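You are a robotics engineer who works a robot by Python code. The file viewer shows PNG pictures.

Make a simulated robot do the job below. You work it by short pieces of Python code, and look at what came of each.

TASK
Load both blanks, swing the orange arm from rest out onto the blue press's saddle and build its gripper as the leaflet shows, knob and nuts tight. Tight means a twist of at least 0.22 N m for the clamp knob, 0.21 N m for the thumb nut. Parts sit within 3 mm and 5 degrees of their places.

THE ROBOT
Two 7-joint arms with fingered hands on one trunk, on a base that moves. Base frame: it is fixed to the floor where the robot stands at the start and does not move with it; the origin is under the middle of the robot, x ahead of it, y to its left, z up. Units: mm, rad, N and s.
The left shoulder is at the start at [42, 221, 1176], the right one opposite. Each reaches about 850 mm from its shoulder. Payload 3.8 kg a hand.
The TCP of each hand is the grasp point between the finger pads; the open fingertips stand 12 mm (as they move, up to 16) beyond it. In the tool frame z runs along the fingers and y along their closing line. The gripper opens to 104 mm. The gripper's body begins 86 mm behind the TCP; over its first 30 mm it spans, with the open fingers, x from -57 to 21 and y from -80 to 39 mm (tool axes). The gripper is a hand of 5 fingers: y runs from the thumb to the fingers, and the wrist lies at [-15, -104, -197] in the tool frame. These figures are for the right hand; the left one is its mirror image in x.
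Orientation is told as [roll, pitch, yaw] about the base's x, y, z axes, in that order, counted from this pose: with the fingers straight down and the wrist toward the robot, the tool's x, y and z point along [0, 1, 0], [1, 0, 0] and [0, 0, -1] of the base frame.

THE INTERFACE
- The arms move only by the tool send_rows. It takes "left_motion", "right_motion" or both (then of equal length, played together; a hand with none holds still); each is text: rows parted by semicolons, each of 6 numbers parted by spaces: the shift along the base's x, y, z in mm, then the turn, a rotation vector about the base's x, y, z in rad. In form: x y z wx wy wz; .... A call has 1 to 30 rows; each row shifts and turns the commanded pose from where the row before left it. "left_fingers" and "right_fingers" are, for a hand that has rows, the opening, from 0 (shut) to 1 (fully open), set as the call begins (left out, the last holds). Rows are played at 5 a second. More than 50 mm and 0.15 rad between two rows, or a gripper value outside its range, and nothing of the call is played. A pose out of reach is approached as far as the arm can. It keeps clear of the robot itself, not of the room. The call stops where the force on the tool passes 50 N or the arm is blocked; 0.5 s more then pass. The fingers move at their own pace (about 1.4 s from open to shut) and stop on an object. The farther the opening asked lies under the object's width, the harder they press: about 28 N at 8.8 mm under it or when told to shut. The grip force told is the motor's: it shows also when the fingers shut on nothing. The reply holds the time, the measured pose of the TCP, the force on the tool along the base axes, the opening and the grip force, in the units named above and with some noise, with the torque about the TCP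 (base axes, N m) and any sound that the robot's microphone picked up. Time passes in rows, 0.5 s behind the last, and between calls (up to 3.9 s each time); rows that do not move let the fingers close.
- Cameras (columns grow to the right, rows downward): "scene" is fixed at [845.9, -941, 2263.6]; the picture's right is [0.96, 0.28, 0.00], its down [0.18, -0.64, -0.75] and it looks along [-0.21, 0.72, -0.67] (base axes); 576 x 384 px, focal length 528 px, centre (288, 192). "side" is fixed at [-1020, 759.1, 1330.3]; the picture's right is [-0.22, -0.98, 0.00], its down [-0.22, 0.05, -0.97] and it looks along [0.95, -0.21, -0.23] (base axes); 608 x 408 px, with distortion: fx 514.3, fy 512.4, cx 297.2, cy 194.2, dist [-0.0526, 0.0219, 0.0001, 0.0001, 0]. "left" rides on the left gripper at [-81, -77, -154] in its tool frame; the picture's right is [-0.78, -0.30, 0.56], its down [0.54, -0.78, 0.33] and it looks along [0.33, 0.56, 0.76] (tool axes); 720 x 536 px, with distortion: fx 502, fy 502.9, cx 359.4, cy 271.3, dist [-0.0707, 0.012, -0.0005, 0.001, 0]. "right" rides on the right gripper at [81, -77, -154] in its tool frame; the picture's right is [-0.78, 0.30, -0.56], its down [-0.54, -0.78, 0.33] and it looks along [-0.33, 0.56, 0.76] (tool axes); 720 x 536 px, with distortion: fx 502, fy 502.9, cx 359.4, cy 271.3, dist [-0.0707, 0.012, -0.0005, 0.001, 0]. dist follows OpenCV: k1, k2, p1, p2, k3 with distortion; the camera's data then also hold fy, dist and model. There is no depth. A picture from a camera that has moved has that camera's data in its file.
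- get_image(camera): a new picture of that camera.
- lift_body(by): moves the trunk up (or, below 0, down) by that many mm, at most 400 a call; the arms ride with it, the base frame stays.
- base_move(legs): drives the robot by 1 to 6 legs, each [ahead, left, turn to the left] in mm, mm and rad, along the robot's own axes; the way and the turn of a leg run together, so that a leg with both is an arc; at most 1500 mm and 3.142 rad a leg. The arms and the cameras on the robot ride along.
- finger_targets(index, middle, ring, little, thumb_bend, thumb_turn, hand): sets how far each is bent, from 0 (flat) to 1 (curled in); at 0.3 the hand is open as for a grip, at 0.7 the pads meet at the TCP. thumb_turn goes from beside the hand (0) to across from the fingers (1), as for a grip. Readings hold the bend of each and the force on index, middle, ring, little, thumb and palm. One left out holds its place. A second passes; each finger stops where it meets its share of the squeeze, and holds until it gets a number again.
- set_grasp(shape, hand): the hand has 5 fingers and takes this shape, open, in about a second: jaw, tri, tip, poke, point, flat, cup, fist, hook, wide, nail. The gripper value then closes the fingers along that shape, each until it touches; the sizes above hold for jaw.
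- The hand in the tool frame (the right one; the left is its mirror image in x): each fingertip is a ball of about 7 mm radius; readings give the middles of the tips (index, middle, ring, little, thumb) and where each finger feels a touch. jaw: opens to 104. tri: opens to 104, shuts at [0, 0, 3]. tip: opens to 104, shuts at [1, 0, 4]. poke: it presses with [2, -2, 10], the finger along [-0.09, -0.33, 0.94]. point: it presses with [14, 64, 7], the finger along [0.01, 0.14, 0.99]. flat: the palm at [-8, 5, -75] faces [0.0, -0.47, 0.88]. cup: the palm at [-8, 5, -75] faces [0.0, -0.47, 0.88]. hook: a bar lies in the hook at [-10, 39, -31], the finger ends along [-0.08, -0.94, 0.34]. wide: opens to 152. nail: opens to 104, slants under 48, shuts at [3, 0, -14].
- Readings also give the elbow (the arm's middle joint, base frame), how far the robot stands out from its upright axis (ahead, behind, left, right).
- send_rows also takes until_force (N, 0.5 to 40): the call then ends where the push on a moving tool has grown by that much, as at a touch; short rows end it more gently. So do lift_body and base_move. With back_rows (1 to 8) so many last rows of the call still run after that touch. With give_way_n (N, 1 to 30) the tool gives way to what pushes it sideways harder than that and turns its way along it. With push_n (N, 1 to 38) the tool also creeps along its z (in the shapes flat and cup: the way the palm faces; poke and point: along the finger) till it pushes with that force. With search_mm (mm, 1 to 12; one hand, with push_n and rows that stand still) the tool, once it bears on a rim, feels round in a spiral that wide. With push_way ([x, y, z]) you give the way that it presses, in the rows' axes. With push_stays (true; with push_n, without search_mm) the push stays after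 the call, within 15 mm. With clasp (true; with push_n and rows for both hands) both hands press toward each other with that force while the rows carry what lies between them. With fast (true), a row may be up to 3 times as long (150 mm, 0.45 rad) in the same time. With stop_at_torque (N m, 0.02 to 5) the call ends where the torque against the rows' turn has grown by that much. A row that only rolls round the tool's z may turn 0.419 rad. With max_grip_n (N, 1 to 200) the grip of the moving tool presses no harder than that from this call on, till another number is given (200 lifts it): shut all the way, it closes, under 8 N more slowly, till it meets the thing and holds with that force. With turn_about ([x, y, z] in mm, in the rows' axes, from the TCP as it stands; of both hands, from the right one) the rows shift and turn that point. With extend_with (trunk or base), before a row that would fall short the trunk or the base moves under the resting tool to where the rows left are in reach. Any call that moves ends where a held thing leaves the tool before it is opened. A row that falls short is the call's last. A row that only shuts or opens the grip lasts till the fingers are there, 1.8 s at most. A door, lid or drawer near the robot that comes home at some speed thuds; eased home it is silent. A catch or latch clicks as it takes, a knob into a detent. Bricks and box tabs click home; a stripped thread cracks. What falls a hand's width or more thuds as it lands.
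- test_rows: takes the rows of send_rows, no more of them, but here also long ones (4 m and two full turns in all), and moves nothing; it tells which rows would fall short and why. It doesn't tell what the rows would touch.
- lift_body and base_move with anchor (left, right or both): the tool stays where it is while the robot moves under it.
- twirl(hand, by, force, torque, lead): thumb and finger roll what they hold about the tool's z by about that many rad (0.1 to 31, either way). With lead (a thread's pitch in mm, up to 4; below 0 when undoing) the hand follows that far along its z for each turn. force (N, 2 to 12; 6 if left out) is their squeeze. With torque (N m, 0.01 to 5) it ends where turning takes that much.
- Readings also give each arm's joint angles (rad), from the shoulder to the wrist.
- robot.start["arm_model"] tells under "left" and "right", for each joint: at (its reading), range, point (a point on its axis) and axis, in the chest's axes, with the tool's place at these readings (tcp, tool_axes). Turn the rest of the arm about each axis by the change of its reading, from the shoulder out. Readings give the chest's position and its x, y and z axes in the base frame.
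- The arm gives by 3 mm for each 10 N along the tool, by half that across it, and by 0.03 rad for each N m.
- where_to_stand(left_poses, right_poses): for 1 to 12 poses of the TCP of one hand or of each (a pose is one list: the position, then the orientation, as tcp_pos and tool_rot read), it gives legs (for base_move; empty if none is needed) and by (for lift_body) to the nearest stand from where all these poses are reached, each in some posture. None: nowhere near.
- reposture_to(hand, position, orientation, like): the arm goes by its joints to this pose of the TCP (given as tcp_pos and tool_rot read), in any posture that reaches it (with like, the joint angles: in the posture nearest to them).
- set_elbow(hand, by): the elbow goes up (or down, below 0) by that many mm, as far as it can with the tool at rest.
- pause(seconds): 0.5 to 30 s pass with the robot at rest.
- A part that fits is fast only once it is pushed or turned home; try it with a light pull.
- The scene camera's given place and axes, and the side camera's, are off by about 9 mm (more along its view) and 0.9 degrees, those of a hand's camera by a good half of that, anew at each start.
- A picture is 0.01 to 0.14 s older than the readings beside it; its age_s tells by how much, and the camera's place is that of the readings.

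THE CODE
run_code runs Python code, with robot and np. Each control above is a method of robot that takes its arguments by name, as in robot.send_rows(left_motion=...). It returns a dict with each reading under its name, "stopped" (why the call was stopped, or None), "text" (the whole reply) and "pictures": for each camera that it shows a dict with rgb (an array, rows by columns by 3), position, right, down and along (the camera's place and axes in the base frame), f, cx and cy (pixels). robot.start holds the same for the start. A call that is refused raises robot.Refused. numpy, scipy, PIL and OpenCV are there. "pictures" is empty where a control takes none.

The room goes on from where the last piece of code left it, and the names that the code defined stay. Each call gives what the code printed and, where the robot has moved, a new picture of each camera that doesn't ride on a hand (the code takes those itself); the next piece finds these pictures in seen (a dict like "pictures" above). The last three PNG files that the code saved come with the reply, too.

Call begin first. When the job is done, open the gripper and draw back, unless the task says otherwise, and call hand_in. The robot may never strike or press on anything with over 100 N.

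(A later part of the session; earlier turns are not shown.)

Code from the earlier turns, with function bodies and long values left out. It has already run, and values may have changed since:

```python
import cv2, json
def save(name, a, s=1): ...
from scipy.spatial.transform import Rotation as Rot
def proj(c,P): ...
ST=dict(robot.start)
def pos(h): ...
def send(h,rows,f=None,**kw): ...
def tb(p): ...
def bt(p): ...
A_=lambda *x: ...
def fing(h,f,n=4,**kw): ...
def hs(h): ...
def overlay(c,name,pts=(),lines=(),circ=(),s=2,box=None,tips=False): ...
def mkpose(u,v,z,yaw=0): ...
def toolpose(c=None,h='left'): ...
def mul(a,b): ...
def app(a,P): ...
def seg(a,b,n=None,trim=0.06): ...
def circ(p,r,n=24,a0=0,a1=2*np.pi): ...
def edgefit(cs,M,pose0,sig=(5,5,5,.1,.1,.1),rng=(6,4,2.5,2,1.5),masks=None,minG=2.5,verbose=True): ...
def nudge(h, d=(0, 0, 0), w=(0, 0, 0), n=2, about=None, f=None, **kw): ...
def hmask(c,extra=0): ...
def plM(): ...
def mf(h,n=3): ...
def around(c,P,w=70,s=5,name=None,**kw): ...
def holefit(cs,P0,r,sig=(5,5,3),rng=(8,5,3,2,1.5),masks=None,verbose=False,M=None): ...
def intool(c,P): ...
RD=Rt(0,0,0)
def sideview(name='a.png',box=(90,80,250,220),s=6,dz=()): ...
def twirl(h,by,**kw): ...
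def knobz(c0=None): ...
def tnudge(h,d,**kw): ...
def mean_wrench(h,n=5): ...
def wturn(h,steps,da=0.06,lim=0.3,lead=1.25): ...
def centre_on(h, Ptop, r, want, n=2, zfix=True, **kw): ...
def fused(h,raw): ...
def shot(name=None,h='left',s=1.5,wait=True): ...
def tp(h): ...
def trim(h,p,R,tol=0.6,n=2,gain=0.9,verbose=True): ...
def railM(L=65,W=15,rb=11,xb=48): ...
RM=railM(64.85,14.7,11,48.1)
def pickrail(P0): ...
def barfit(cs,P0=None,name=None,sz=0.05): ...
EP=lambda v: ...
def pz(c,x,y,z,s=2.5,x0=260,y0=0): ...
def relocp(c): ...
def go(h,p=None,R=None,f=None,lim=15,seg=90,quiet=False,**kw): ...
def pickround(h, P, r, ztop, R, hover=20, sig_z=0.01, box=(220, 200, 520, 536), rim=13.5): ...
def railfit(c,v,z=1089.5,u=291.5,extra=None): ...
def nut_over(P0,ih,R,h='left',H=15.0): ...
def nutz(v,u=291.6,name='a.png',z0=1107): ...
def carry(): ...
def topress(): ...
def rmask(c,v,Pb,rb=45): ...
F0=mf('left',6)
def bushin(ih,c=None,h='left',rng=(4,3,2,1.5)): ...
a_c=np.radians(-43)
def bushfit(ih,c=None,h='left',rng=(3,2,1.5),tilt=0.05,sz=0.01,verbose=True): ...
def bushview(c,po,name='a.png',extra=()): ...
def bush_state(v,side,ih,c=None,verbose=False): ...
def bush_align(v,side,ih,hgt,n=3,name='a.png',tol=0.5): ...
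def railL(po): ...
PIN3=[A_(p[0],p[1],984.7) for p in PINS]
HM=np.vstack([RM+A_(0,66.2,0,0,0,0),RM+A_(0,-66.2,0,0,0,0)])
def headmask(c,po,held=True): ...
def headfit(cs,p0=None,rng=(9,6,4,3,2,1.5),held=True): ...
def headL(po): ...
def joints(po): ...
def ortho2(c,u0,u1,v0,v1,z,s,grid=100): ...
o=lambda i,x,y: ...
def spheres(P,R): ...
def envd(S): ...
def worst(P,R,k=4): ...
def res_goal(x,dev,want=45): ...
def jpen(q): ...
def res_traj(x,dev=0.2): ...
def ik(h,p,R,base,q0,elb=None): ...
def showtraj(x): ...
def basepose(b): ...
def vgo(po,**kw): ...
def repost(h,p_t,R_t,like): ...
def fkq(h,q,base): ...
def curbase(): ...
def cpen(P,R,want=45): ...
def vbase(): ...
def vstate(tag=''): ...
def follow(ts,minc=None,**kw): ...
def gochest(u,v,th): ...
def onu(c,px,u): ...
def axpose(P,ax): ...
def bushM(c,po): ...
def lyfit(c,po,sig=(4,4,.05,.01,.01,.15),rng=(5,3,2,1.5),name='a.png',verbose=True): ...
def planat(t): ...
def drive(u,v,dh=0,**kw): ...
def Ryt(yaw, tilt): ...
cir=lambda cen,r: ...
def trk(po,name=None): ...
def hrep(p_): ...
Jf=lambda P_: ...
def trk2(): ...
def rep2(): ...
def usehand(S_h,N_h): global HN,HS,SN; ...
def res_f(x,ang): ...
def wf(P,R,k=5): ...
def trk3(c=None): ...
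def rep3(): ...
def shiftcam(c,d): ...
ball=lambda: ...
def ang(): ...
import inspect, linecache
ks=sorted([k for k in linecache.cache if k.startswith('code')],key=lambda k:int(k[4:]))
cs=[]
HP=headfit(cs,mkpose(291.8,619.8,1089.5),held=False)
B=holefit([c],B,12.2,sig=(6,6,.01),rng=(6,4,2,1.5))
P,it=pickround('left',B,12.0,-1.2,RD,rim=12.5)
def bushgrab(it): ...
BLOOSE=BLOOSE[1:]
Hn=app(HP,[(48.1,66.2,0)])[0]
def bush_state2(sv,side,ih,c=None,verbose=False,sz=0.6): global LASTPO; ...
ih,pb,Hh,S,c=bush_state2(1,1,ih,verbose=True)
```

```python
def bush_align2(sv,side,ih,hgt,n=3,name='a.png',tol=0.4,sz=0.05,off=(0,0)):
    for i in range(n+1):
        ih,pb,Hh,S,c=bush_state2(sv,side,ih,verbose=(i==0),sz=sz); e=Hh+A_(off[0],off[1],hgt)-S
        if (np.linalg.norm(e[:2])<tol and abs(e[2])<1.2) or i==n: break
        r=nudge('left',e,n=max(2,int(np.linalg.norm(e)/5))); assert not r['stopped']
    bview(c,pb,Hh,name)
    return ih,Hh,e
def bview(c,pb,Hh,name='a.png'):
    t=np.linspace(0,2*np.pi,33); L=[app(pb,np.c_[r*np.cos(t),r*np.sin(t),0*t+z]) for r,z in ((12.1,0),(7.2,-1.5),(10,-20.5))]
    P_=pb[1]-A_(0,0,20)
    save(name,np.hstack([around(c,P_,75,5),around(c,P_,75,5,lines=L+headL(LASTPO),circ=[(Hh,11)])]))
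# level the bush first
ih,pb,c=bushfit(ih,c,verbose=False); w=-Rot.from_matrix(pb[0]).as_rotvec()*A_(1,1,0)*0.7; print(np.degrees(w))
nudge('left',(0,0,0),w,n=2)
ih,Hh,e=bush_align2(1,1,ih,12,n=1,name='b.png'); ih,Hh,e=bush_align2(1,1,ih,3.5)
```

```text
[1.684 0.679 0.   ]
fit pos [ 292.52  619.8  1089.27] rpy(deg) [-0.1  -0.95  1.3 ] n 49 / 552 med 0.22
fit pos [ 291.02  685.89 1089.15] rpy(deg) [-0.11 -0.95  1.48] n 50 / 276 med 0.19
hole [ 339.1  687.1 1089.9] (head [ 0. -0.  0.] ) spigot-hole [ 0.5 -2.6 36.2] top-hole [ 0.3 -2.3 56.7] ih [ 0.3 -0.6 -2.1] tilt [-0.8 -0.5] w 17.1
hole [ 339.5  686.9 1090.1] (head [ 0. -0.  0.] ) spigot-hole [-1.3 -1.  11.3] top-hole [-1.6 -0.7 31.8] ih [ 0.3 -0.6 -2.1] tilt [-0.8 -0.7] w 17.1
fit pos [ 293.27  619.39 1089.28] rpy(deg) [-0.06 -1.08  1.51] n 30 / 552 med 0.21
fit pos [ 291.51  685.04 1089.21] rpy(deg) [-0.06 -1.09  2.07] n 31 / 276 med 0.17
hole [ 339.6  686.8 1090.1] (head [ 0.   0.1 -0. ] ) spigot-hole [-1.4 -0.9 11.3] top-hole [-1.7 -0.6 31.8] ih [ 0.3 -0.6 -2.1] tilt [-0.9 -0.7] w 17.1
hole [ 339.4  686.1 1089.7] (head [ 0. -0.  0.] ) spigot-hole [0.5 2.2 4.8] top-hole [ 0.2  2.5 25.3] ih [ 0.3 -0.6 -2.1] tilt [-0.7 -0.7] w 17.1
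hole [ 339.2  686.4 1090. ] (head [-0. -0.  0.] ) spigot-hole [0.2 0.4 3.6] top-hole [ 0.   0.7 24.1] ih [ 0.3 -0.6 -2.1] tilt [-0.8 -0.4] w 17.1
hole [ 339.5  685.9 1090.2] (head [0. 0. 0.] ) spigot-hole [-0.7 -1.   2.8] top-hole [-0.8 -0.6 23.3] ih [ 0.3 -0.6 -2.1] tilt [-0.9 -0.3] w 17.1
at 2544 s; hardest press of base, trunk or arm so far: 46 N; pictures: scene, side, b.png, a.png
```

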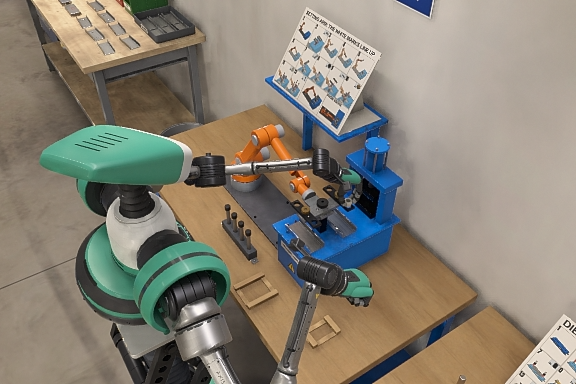

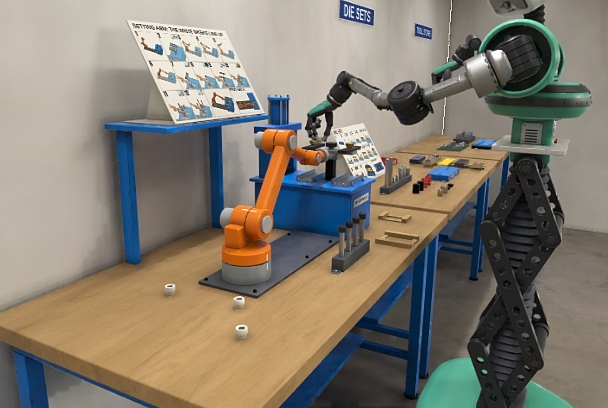

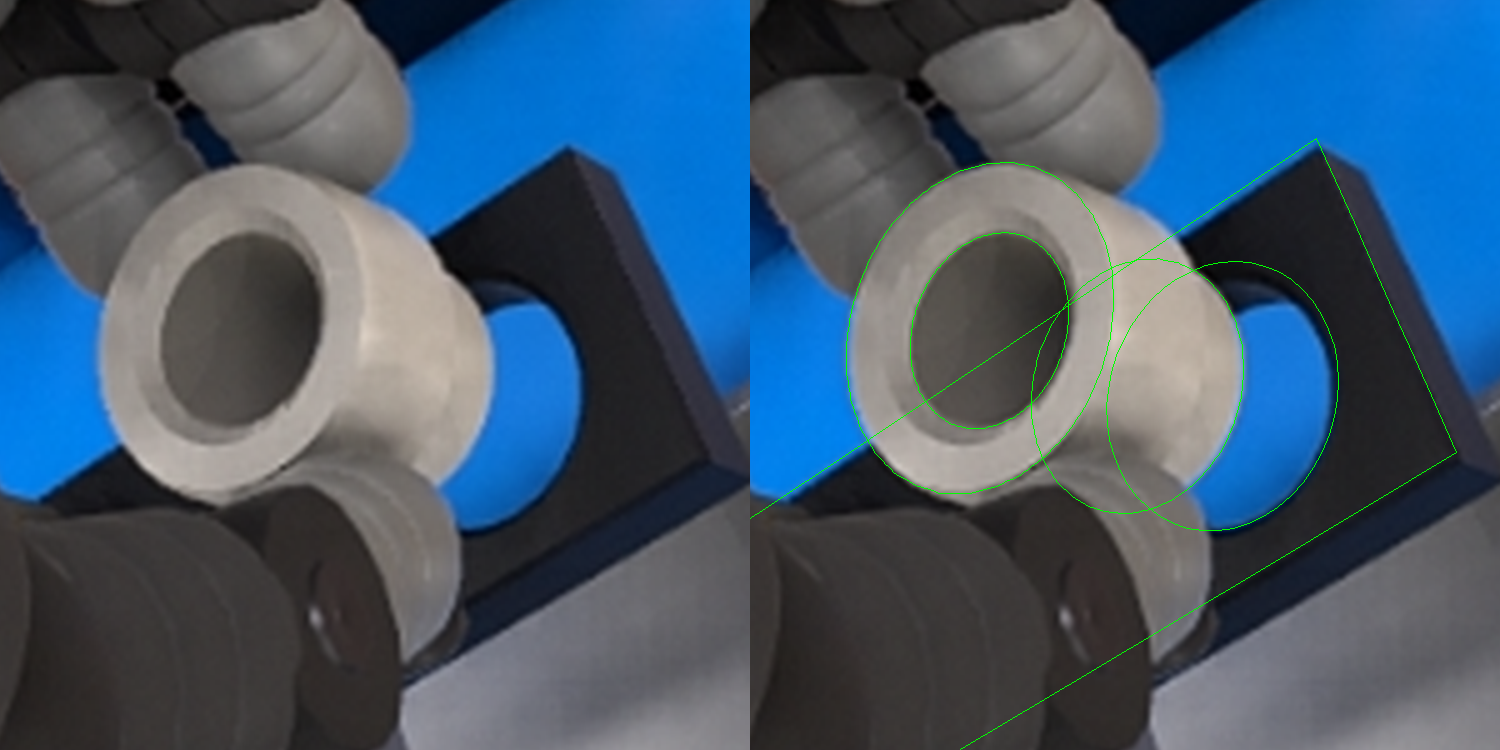

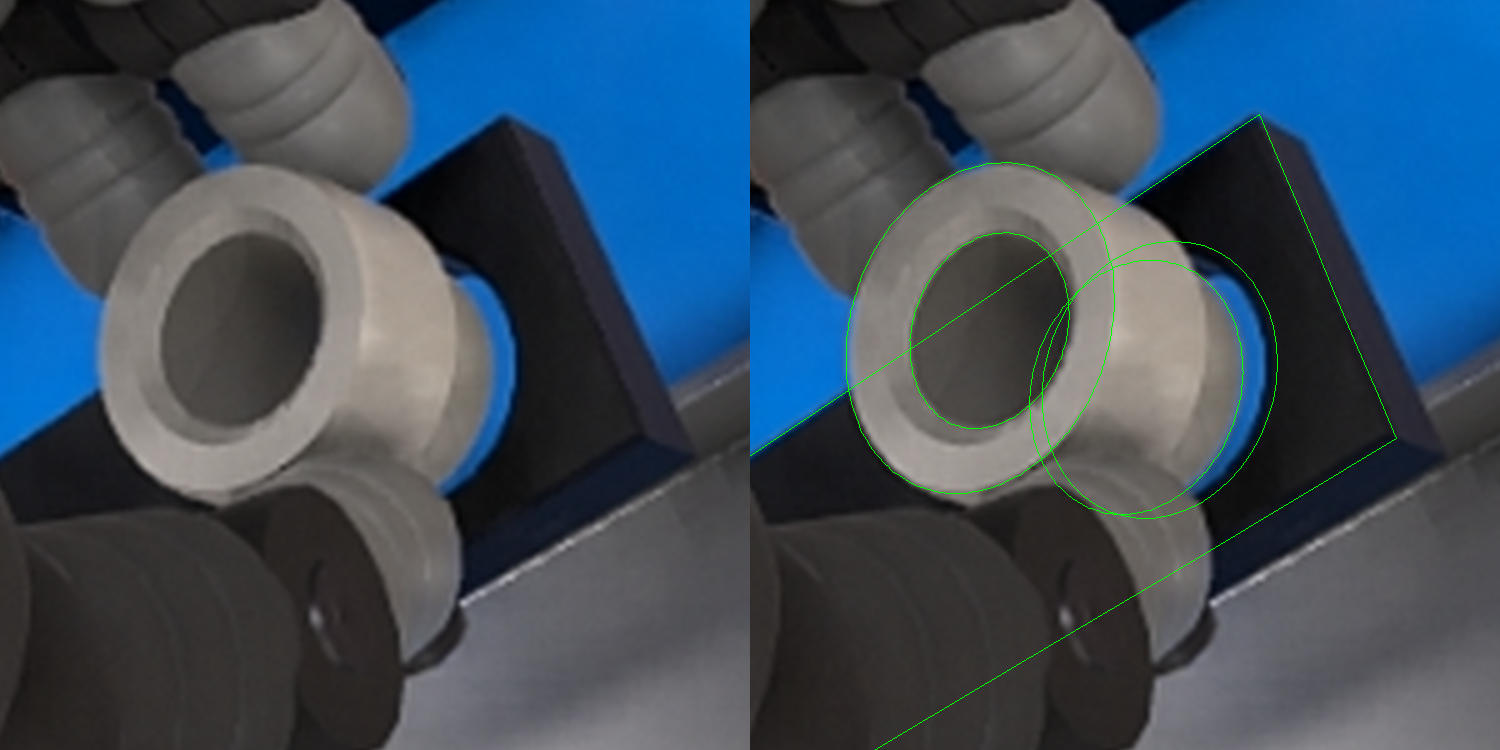

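```python
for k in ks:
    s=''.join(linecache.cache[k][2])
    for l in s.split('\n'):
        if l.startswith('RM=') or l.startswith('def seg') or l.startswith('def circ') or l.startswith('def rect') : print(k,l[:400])
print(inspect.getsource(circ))
c=shot(); 
im=overlay(c,None,s=10,box=(350,300,470,440)).astype(float); save('a.png',(255*(im/255)**0.55).astype(np.uint8))
for i in range(4): bush_state2(1,1,ih,sz=0.05); print(tb(pos('left')).round(1))
```

```text
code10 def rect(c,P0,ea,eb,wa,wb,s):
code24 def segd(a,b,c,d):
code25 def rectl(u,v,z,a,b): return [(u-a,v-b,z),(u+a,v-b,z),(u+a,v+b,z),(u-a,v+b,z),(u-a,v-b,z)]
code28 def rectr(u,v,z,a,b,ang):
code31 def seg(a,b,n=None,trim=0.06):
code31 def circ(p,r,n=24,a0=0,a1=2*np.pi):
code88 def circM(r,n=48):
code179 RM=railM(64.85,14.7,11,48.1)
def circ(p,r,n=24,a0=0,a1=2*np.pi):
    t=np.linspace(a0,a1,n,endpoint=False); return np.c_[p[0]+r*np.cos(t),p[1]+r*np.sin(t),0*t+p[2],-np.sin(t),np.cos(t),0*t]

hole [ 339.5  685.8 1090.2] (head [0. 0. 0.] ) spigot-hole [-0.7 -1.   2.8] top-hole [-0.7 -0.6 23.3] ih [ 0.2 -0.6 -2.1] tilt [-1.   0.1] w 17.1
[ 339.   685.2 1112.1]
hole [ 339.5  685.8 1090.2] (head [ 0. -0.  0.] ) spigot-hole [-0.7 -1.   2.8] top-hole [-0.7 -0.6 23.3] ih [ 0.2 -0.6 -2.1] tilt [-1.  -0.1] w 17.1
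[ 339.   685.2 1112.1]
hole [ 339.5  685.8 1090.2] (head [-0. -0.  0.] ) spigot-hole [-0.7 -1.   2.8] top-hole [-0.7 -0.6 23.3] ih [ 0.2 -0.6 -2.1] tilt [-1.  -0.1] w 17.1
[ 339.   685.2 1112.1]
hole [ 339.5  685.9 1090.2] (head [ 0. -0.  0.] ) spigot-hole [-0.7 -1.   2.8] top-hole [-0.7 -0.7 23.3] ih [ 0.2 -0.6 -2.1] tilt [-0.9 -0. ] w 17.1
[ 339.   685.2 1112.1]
at 2547 s; hardest press of base, trunk or arm so far: 46 N; pictures: scene, side, a.png
```

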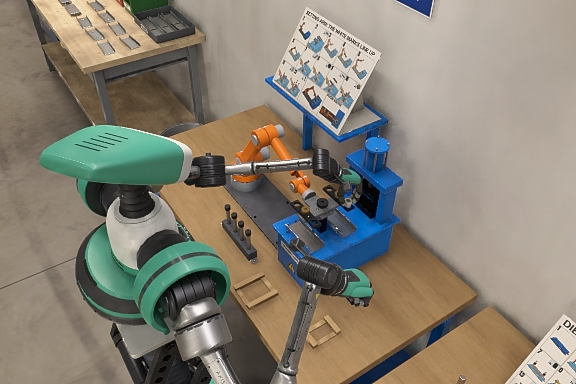

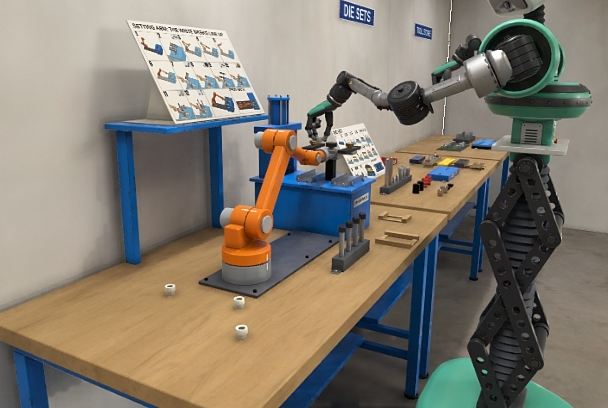

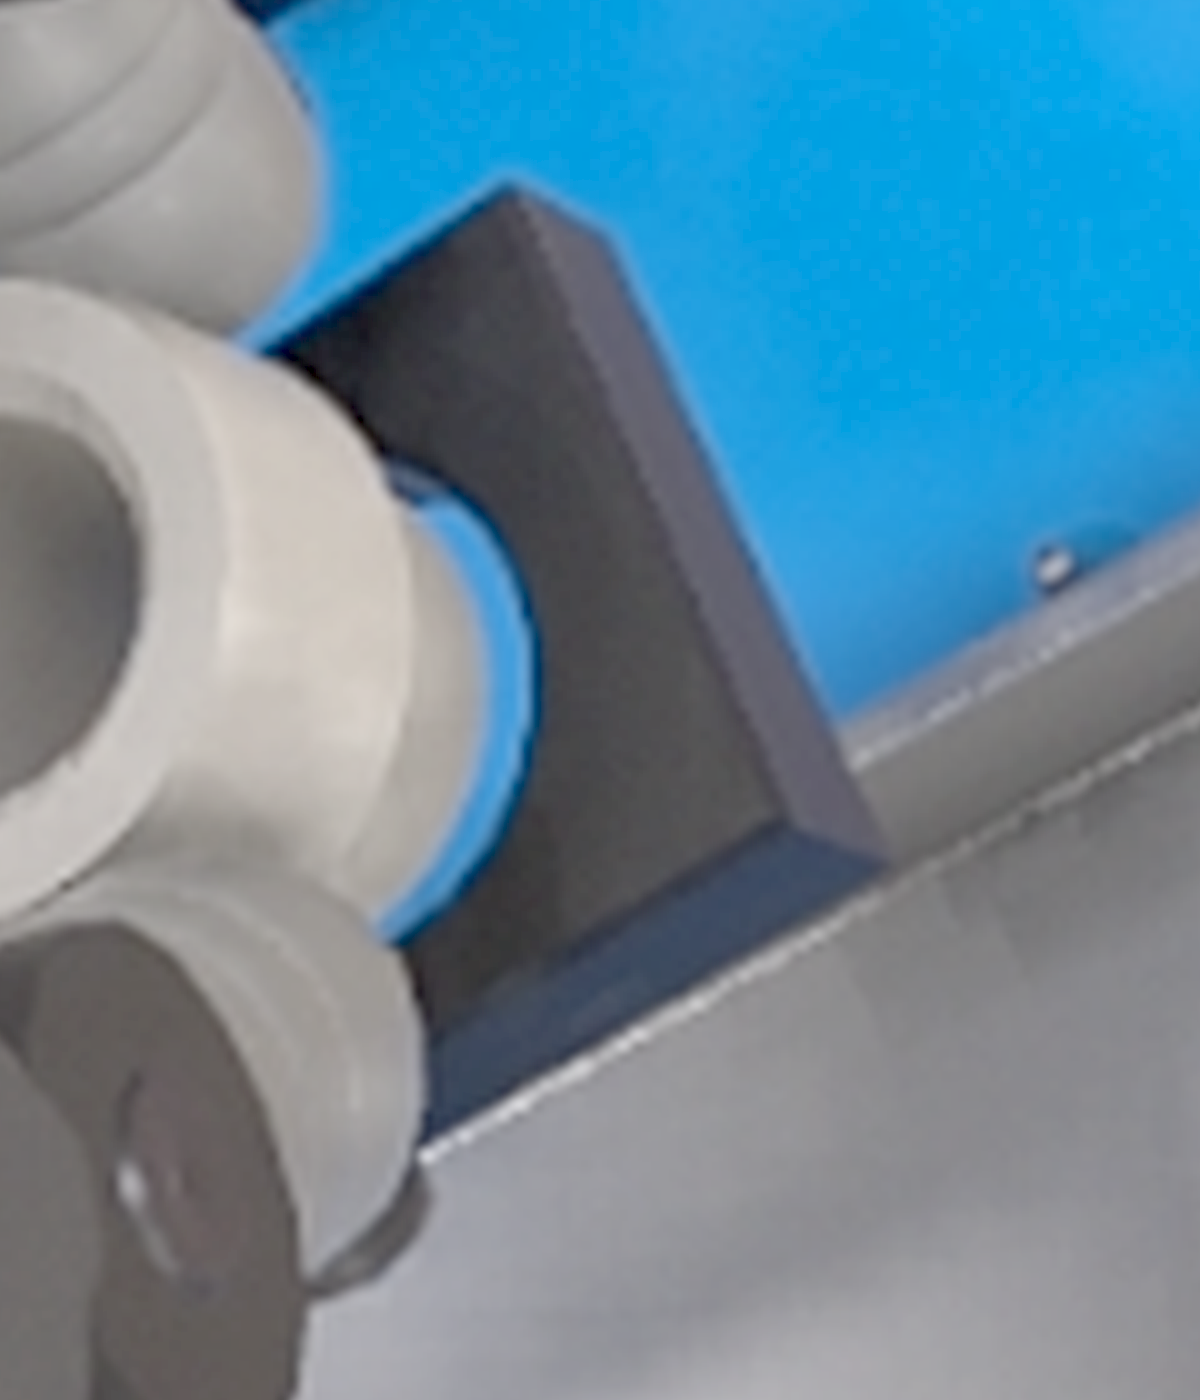

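```python
ims=[]
for c_,sv,sd in ((cs[1],-1,1),(cs[1],-1,-1),(cs[0],1,1),(cs[1],1,1)):
    Hh_=app(HP,[(48.1*sd,66.2*sv,0)])[0]
    im=around(c_,Hh_,40,9).astype(float); a=(255*(im/255)**0.5).astype(np.uint8)
    ims.append(a)
save('a.png',np.vstack([np.hstack(ims[:2]),np.hstack(ims[2:])]))
```

```text
at 2547 s; hardest press of base, trunk or arm so far: 46 N; pictures: a.png
```

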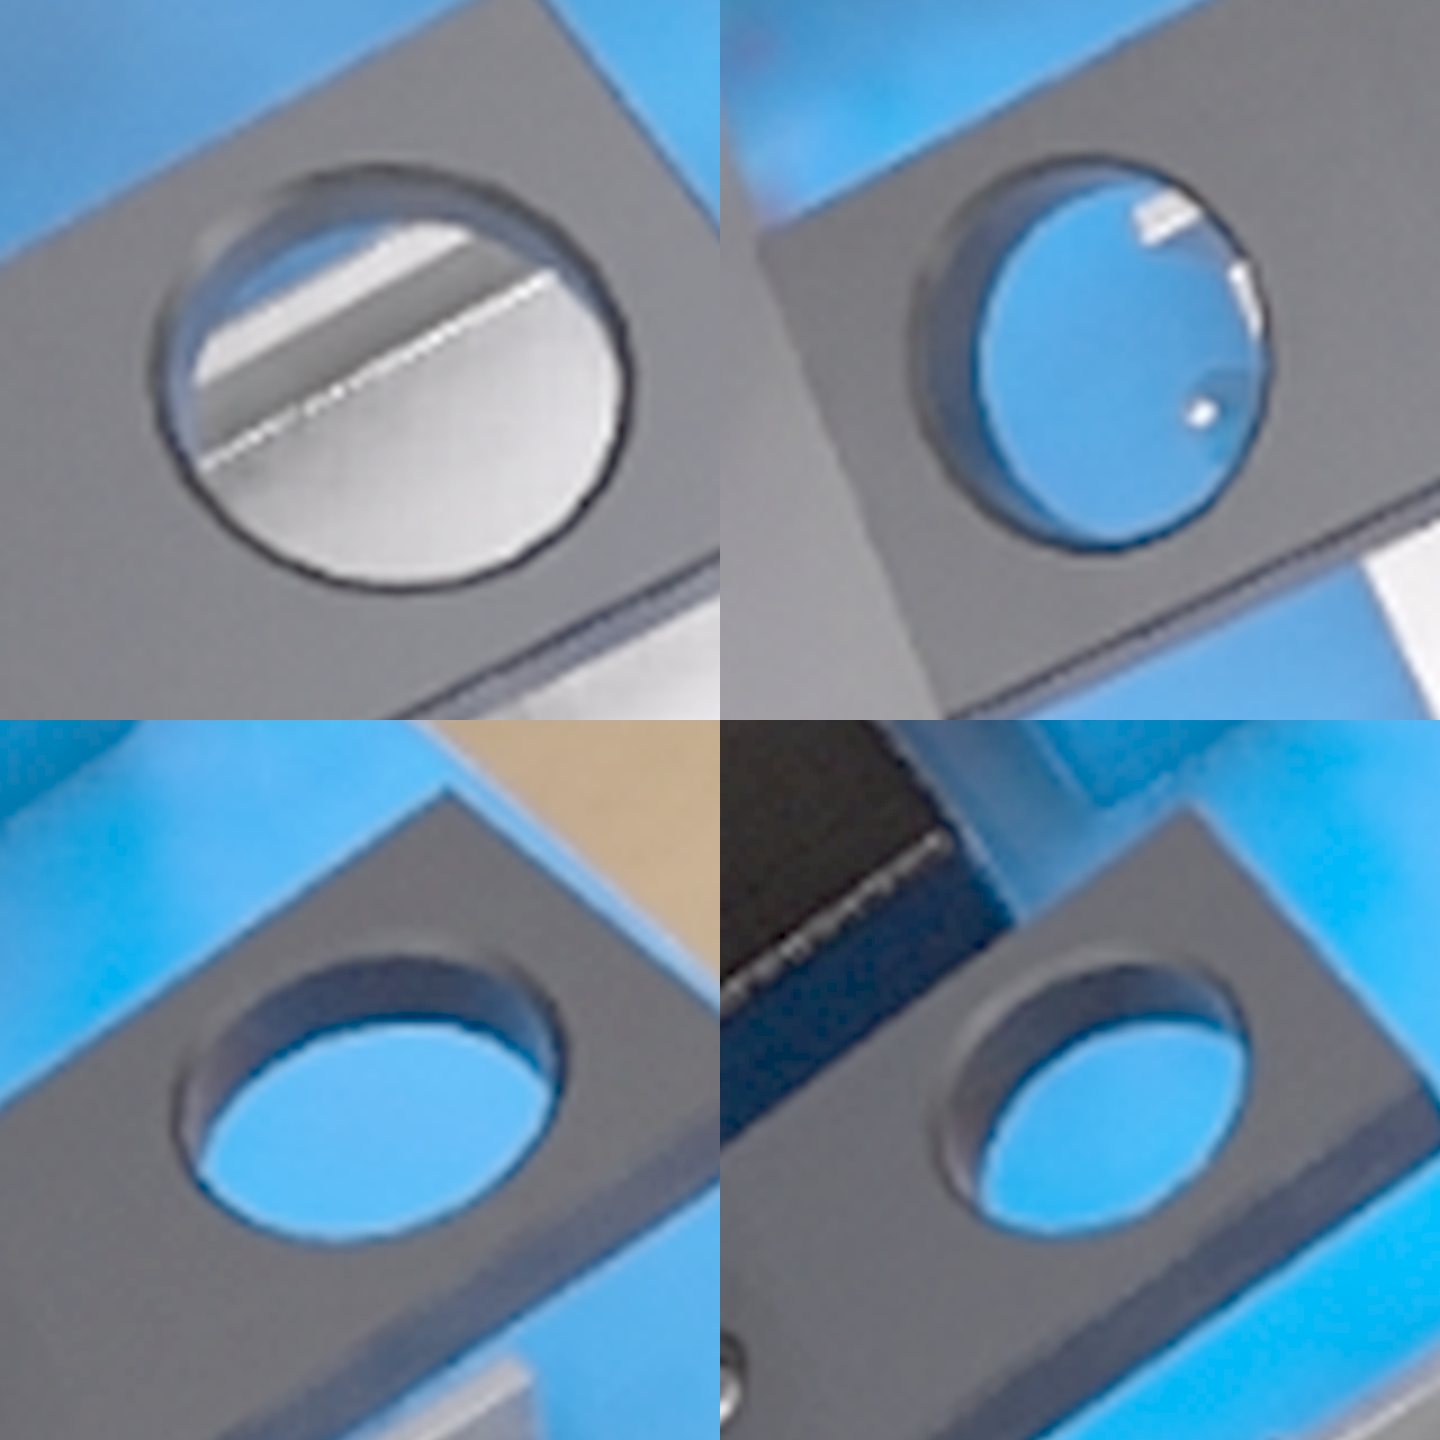

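```python
def endM(side,rb=10.3,zb=-0.9):
    L=16.75*side; W=14.7
    return np.vstack([seg((L,-W,0),(L,W,0),20),seg((L,W,0),(-14*side,W,0),20),seg((L,-W,0),(-14*side,-W,0),20),circ((0,0,zb),rb,30,a_c-1.35,a_c+1.35)])
def bush_state3(sv,side,ih,c=None,dz=0,verbose=False):
    c=shot() if c is None else c
    ih,pb,c=bushfit(ih,c,verbose=False)
    m=hmask(c,2); t=np.linspace(0,2*np.pi,33)
    hull=np.vstack([proj(c,bt(app(pb,np.c_[r*np.cos(t),r*np.sin(t),0*t+z]))) for r,z in ((13.2,0),(13.2,-12),(10.6,-20.5))])
    cv2.fillConvexPoly(m,cv2.convexHull(hull.astype(np.int32)),0)
    p0=mul(HP,mkpose(48.1*side,66.2*sv,dz))
    po=edgefit([c],endM(side),p0,sig=(3,3,.02,1e-4,1e-4,.005),rng=(5,3,2,1.5),masks=[m],verbose=verbose,minG=1.5)
    Hh=po[1]; S=app(pb,[(0,0,-20.5)])[0]
    print('hole',Hh.round(1),'spigot-hole',(S-Hh).round(1),'top-hole',(pb[1]-Hh).round(1),'ih',ih.round(1),'tilt',np.degrees(Rot.from_matrix(pb[0]).as_rotvec()[:2]).round(1),'w',ST['left_width'],'ff',[ST['left_finger forces'][i] for i in (0,1,4)])
    global LASTE; LASTE=(po,side)
    return ih,pb,Hh,S,c
def bview3(c,pb,name='a.png'):
    po,side=LASTE; t=np.linspace(0,2*np.pi,33); L=[app(pb,np.c_[r*np.cos(t),r*np.sin(t),0*t+z]) for r,z in ((12.1,0),(7.2,-1.5),(10,-20.5))]
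    L+=[app(po,np.c_[10.3*np.cos(t),10.3*np.sin(t),0*t-0.9]),app(po,[(-20*side,14.7,0),(16.75*side,14.7,0),(16.75*side,-14.7,0),(-20*side,-14.7,0)])]
    P_=pb[1]-A_(0,0,18); g=lambda im:(255*(im/255.)**0.7).astype(np.uint8)
    save(name,g(np.hstack([around(c,P_,65,6),around(c,P_,65,6,lines=L)])))
ih,pb,Hh,S,c=bush_state3(1,1,ih,verbose=True); bview3(c,pb)
```

```text
fit pos [ 339.4   686.75 1090.12] rpy(deg) [-0.01 -1.01  1.11] n 46 / 90 med 0.32
hole [ 339.4  686.7 1090.1] spigot-hole [-0.6 -1.9  2.8] top-hole [-0.6 -1.5 23.3] ih [ 0.2 -0.6 -2.1] tilt [-1.  -0.1] w 17.1 ff [2.2, 1.8, 3.7]
at 2547 s; hardest press of base, trunk or arm so far: 46 N; pictures: scene, side, a.png
```

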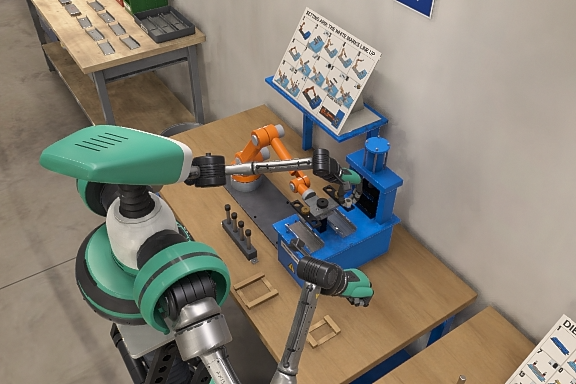

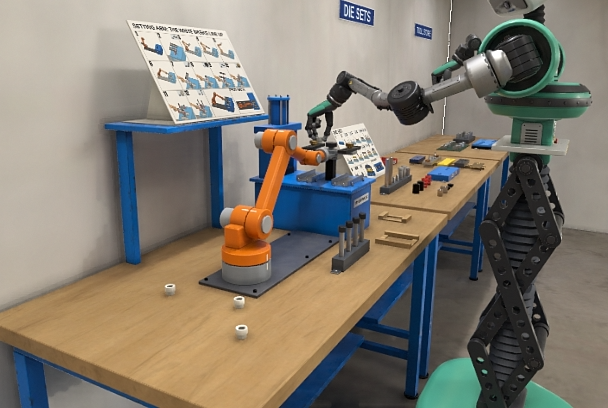

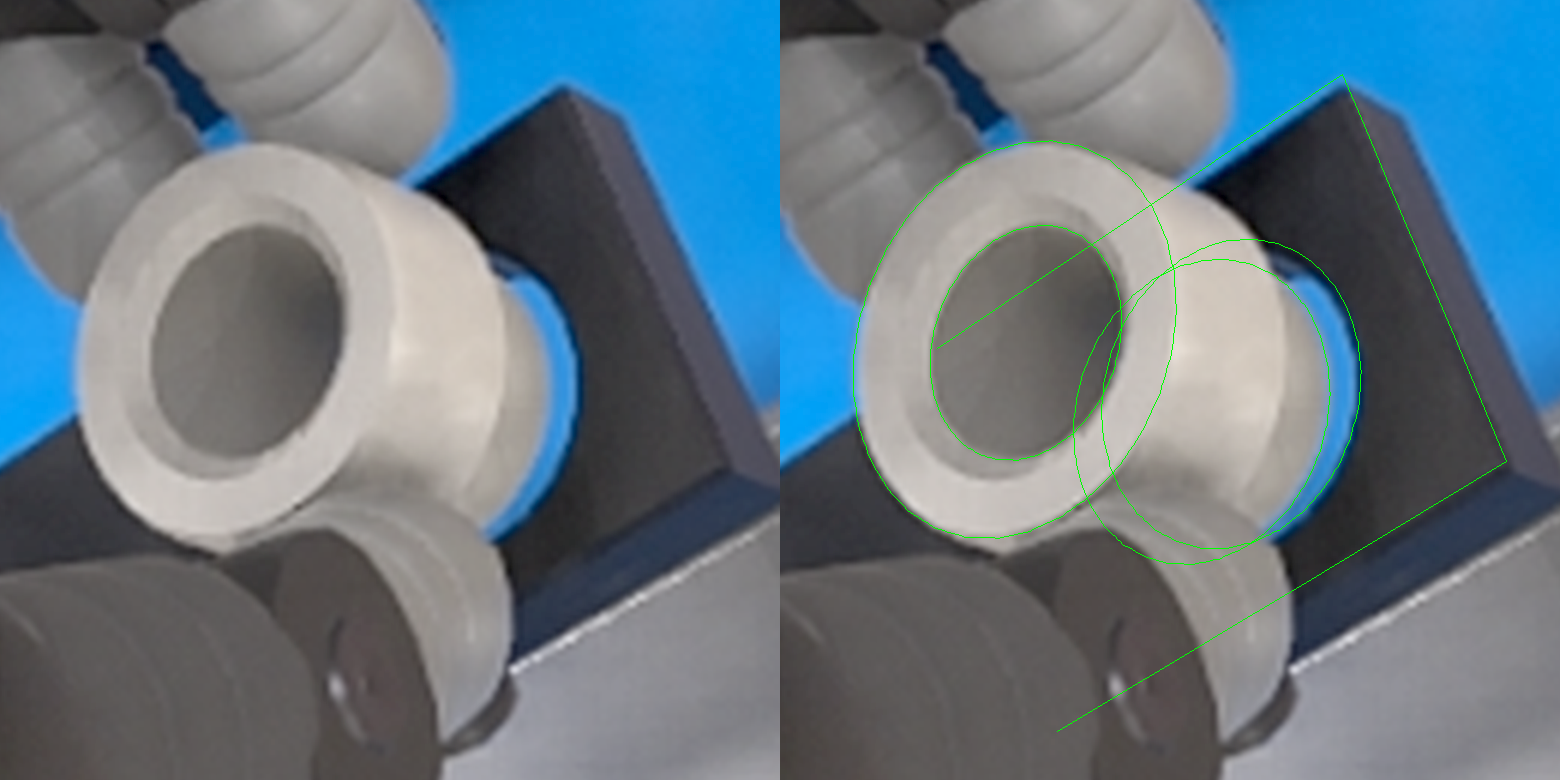

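```python
def endM(side,t=8.0,rb=10.1,zb=-0.7,W=14.7,hole=True):
    L=16.75*side
    M=[seg((L,W,0),(-10*side,W,0),24),seg((L,-W,0),(-10*side,-W,0),8),seg((L,-W,-t),(-10*side,-W,-t),12),seg((L,-W,0),(L,W,0),12 if side>0 else 24)]
    if side>0: M+=[seg((L,-W,-t),(L,W,-t),16)]
    if hole: M+=[circ((0,0,zb),rb,14,a_c-1.2,a_c+1.2)]
    return np.vstack(M)
m=hmask(c,2); t=np.linspace(0,2*np.pi,33)
hull=np.vstack([proj(c,bt(app(pb,np.c_[r*np.cos(t),r*np.sin(t),0*t+z]))) for r,z in ((13.2,0),(13.2,-12),(10.6,-20.5))]); cv2.fillConvexPoly(m,cv2.convexHull(hull.astype(np.int32)),0)
for th in (7,8,9,10):
    po=edgefit([c],endM(1,th,hole=False),mul(HP,mkpose(48.1,66.2,0)),sig=(3,3,.02,1e-4,1e-4,.005),rng=(3,2,1.5),masks=[m],minG=1.5)
for rb in (9.8,10.0,10.2,10.4,10.6):
    po=edgefit([c],endM(1,8,rb),mul(HP,mkpose(48.1,66.2,0)),sig=(3,3,.02,1e-4,1e-4,.005),rng=(3,2,1.5),masks=[m],minG=1.5)
ih,pb,Hh,S,c=bush_state3(1,1,ih,c,verbose=True); bview3(c,pb)
```

```text
fit pos [ 339.57  685.85 1090.12] rpy(deg) [-0.01 -1.01  1.41] n 43 / 72 med 0.27
fit pos [ 339.38  685.72 1090.12] rpy(deg) [-0.01 -1.01  1.32] n 47 / 72 med 0.30
fit pos [ 338.96  686.02 1090.12] rpy(deg) [-0.01 -1.01  1.07] n 45 / 72 med 0.37
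fit pos [ 339.49  686.42 1090.12] rpy(deg) [-0.01 -1.01  1.07] n 32 / 72 med 0.31
fit pos [ 339.35  685.81 1090.12] rpy(deg) [-0.01 -1.01  1.26] n 56 / 86 med 0.26
fit pos [ 339.33  685.79 1090.12] rpy(deg) [-0.01 -1.01  1.29] n 56 / 86 med 0.31
fit pos [ 339.34  685.79 1090.12] rpy(deg) [-0.01 -1.01  1.29] n 56 / 86 med 0.47
fit pos [ 339.35  685.74 1090.12] rpy(deg) [-0.01 -1.01  1.31] n 50 / 86 med 0.27
fit pos [ 339.38  685.73 1090.12] rpy(deg) [-0.01 -1.01  1.33] n 47 / 86 med 0.29
fit pos [ 339.31  685.79 1090.12] rpy(deg) [-0.01 -1.01  1.28] n 56 / 86 med 0.48
hole [ 339.3  685.8 1090.1] spigot-hole [-0.5 -0.9  2.8] top-hole [-0.6 -0.6 23.3] ih [ 0.2 -0.6 -2.1] tilt [-0.9 -0.1] w 17.1 ff [2.2, 1.8, 3.7]
at 2547 s; hardest press of base, trunk or arm so far: 46 N; pictures: a.png
```

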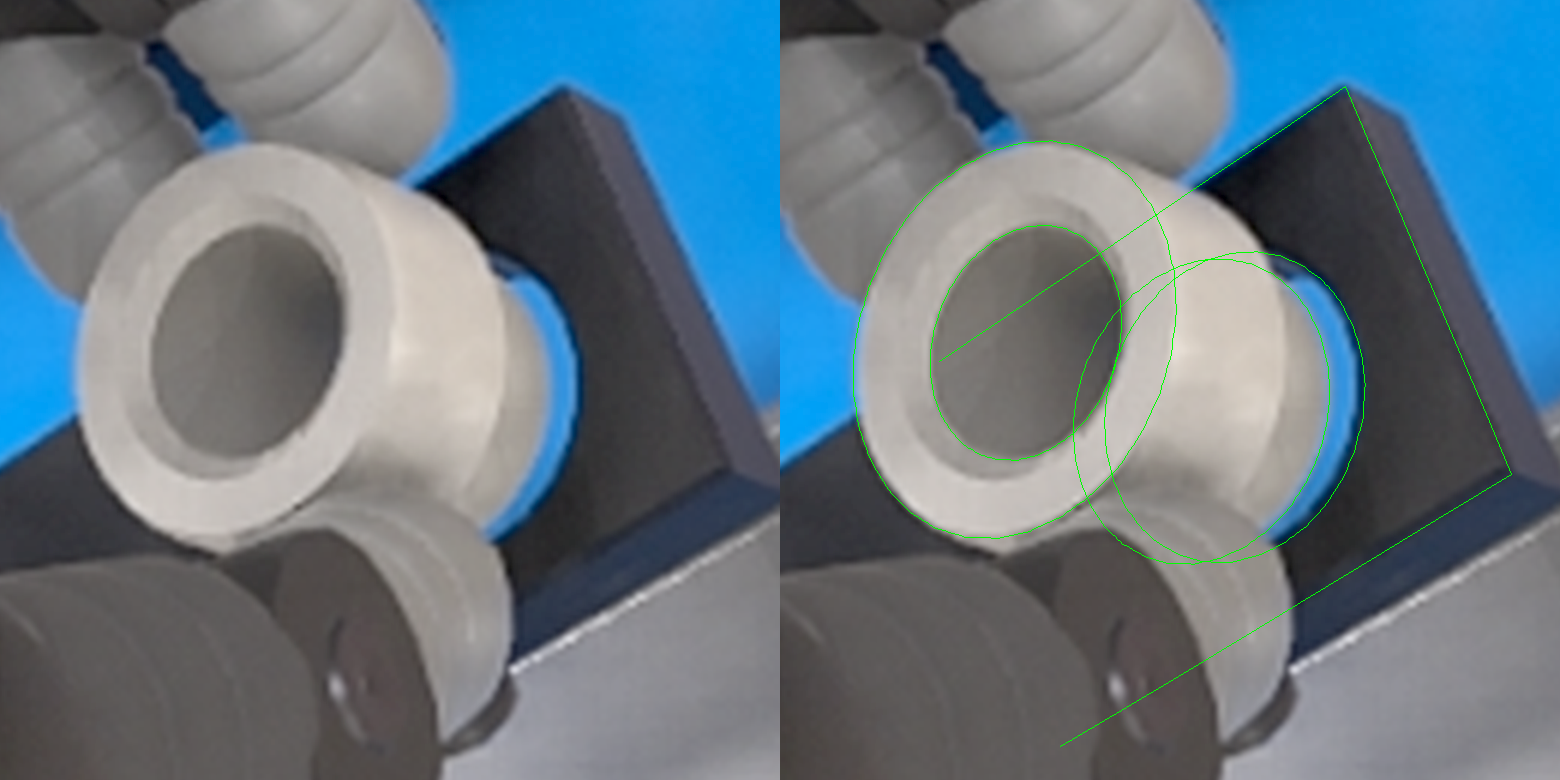

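```python
def endM(side,t=7.7,rb=9.9,zb=-0.5,W=14.6,hole=True):
    L=16.7*side
    M=[seg((L,W,0),(-10*side,W,0),24),seg((L,-W,0),(-10*side,-W,0),8),seg((L,-W,-t),(-10*side,-W,-t),12),seg((L,-W,0),(L,W,0),12 if side>0 else 24)]
    if side>0: M+=[seg((L,-W,-t),(L,W,-t),16)]
    if hole: M+=[circ((0,0,zb),rb,14,a_c-1.2,a_c+1.2)]
    return np.vstack(M)
OFF=A_(-0.2,0.2,0)
def bstep(sv,side,ih,dz,gain=0.7,mx=1.0,cur=None):
    e=(cur[0]+OFF-cur[1]); d=np.clip(e*gain,-mx,mx); d[2]=dz
    r=send('left',[np.r_[bt(d),0,0,0]]+[np.zeros(6)]*3); F_=tb(ST['left_mean force'])-F0
    ih,pb,Hh,S,c=bush_state3(sv,side,ih); print('   d',d.round(1),'F',F_.round(1))
    return ih,pb,Hh,S,c,F_
F0=mf('left',5); print(F0)
ih,pb,Hh,S,c=bush_state3(1,1,ih)
for dz in (0,-0.7,-0.7):
    ih,pb,Hh,S,c,F_=bstep(1,1,ih,dz,cur=(Hh,S))
    if np.linalg.norm(F_)>1: break
bview3(c,pb)
```

```text
[ 0.16  -0.046  0.01 ]
hole [ 339.5  686.3 1090.1] spigot-hole [-0.7 -1.4  2.8] top-hole [-0.7 -1.  23.3] ih [ 0.2 -0.6 -2.1] tilt [-0.9 -0.2] w 17.1 ff [2.2, 1.8, 3.7]
hole [ 339.6  685.4 1090.1] spigot-hole [-0.5  1.1  2.3] top-hole [-0.6  1.4 22.8] ih [ 0.3 -0.6 -2.1] tilt [-0.7 -0.3] w 17.1 ff [2.2, 1.9, 3.7]
   d [0.3 1.  0. ] F [-0.2  0.2  0.1]
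hole [ 339.6  686.7 1090.1] spigot-hole [0.9 0.  2.9] top-hole [ 0.8  0.3 23.4] ih [ 0.3 -0.6 -2.1] tilt [-0.6 -0.4] w 17.1 ff [2.2, 1.8, 3.8]
   d [ 0.2 -0.7 -0.7] F [-0.2  0.2 -0.2]
hole [ 339.4  686.6 1090.1] spigot-hole [-0.4  0.4  2.5] top-hole [-0.6  0.7 23. ] ih [ 0.3 -0.6 -2.1] tilt [-0.8 -0.3] w 17.1 ff [2.2, 1.7, 3.8]
   d [-0.8  0.1 -0.7] F [ 0.1  0.2 -0. ]
at 2553 s; hardest press of base, trunk or arm so far: 46 N; pictures: scene, side, a.png
```

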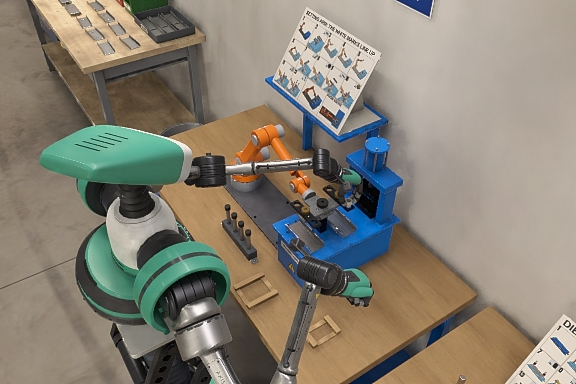

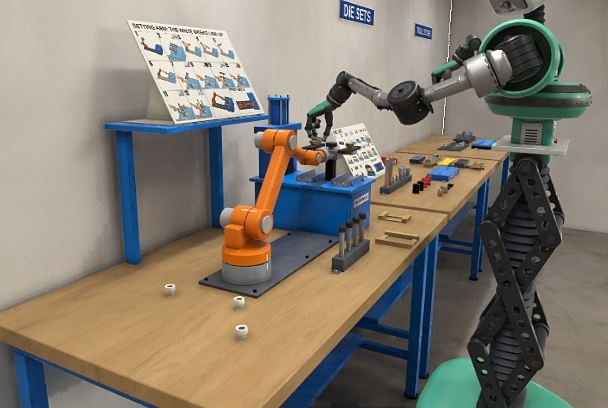

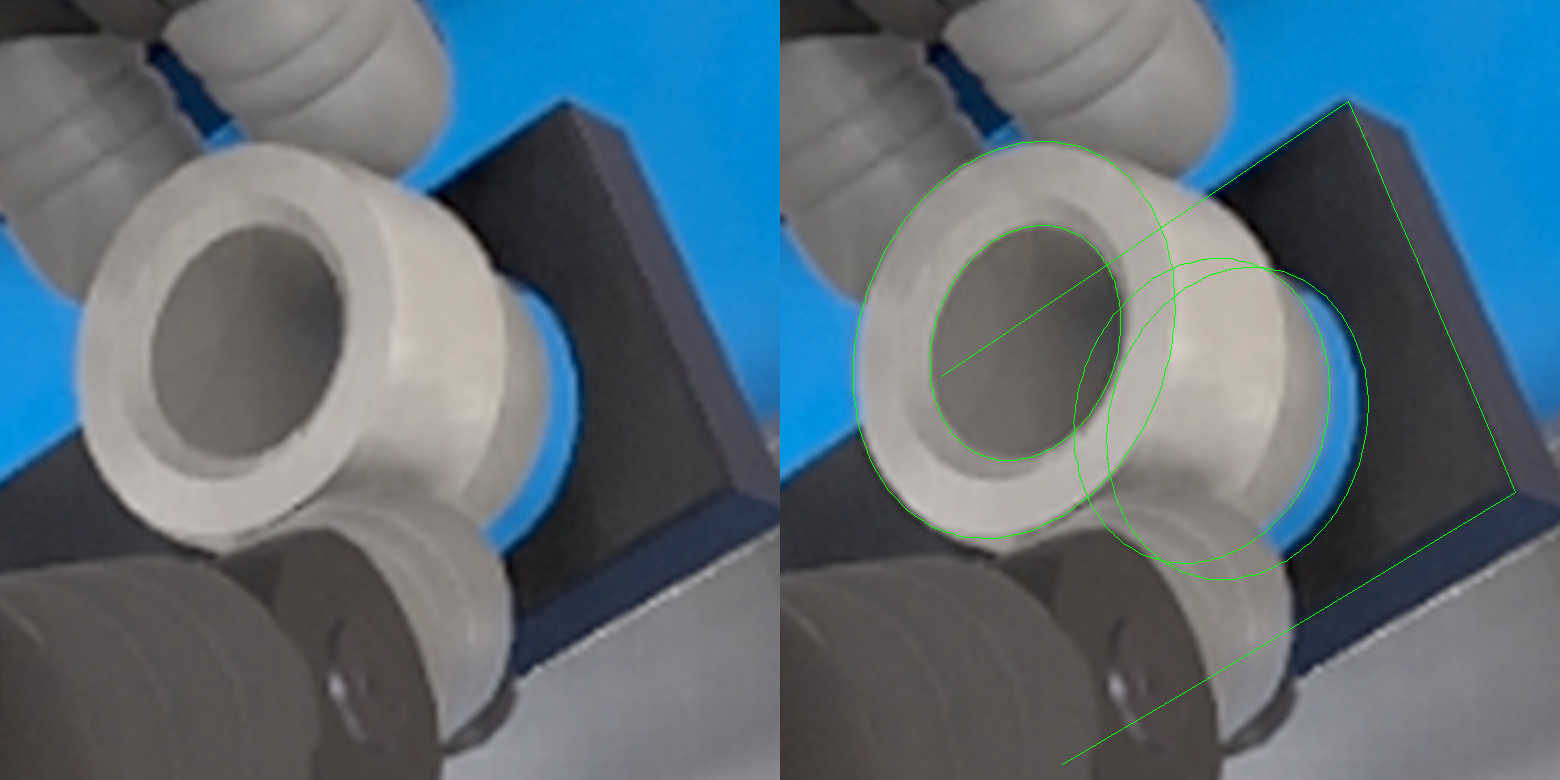

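```python
for i in range(8):
    ih,pb,Hh,S,c,F_=bstep(1,1,ih,-0.8,gain=0.35,mx=0.4,cur=(Hh,S))
    if np.linalg.norm(F_)>1 or (S-Hh)[2]<-2.8: break
bview3(c,pb)
```

```text
hole [ 339.5  686.5 1090.1] spigot-hole [-0.7 -0.1  1.1] top-hole [-0.5 -0.1 21.6] ih [ 0.3 -0.9 -2.1] tilt [0.  0.6] w 17.0 ff [1.7, 1.7, 3.1]
   d [ 0.1 -0.1 -0.8] F [-0.4 -0.1 -0.4]
hole [ 339.9  685.8 1090.1] spigot-hole [-0.6  1.   0.3] top-hole [-0.6  0.9 20.8] ih [ 0.7 -0.6 -2.1] tilt [ 0.5 -0.2] w 13.9 ff [0.7, 0.8, 1.9]
   d [ 0.2  0.1 -0.8] F [-0.2  0.   0. ]
hole [ 339.7  685.6 1090.1] spigot-hole [-0.8  1.1 -1.7] top-hole [-1.1  1.  18.8] ih [ 0.7 -0.6 -2.1] tilt [ 0.4 -0.8] w 13.3 ff [1.1, 1.3, 2.6]
   d [ 0.1 -0.3 -0.8] F [-0.  -0.1  0.5]
hole [ 339.   684.5 1090.1] spigot-hole [-0.6  0.9 -1.9] top-hole [-0.6  0.8 18.6] ih [ 0.7 -0.4 -2.1] tilt [ 0.3 -0. ] w 13.4 ff [1.8, 1.3, 2.1]
   d [ 0.2 -0.3 -0.8] F [-0.1  0.3  0.1]
hole [ 339.4  685.8 1090.1] spigot-hole [-0.5 -0.  -2.5] top-hole [-0.3 -0.1 18. ] ih [ 0.7 -0.4 -2.1] tilt [0.2 0.4] w 13.4 ff [1.6, 1.3, 2.3]
   d [ 0.1 -0.2 -0.8] F [-0.2  0.1 -0.5]
hole [ 340.   684.5 1090.1] spigot-hole [-0.4  1.1 -3.5] top-hole [-0.7  1.1 17. ] ih [ 0.8 -0.4 -2.1] tilt [ 0.1 -0.7] w 13.4 ff [1.8, 1.3, 2.2]
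   d [ 0.1  0.1 -0.8] F [0.4 0.8 0.2]
at 2562 s; hardest press of base, trunk or arm so far: 46 N; pictures: scene, side, a.png
```

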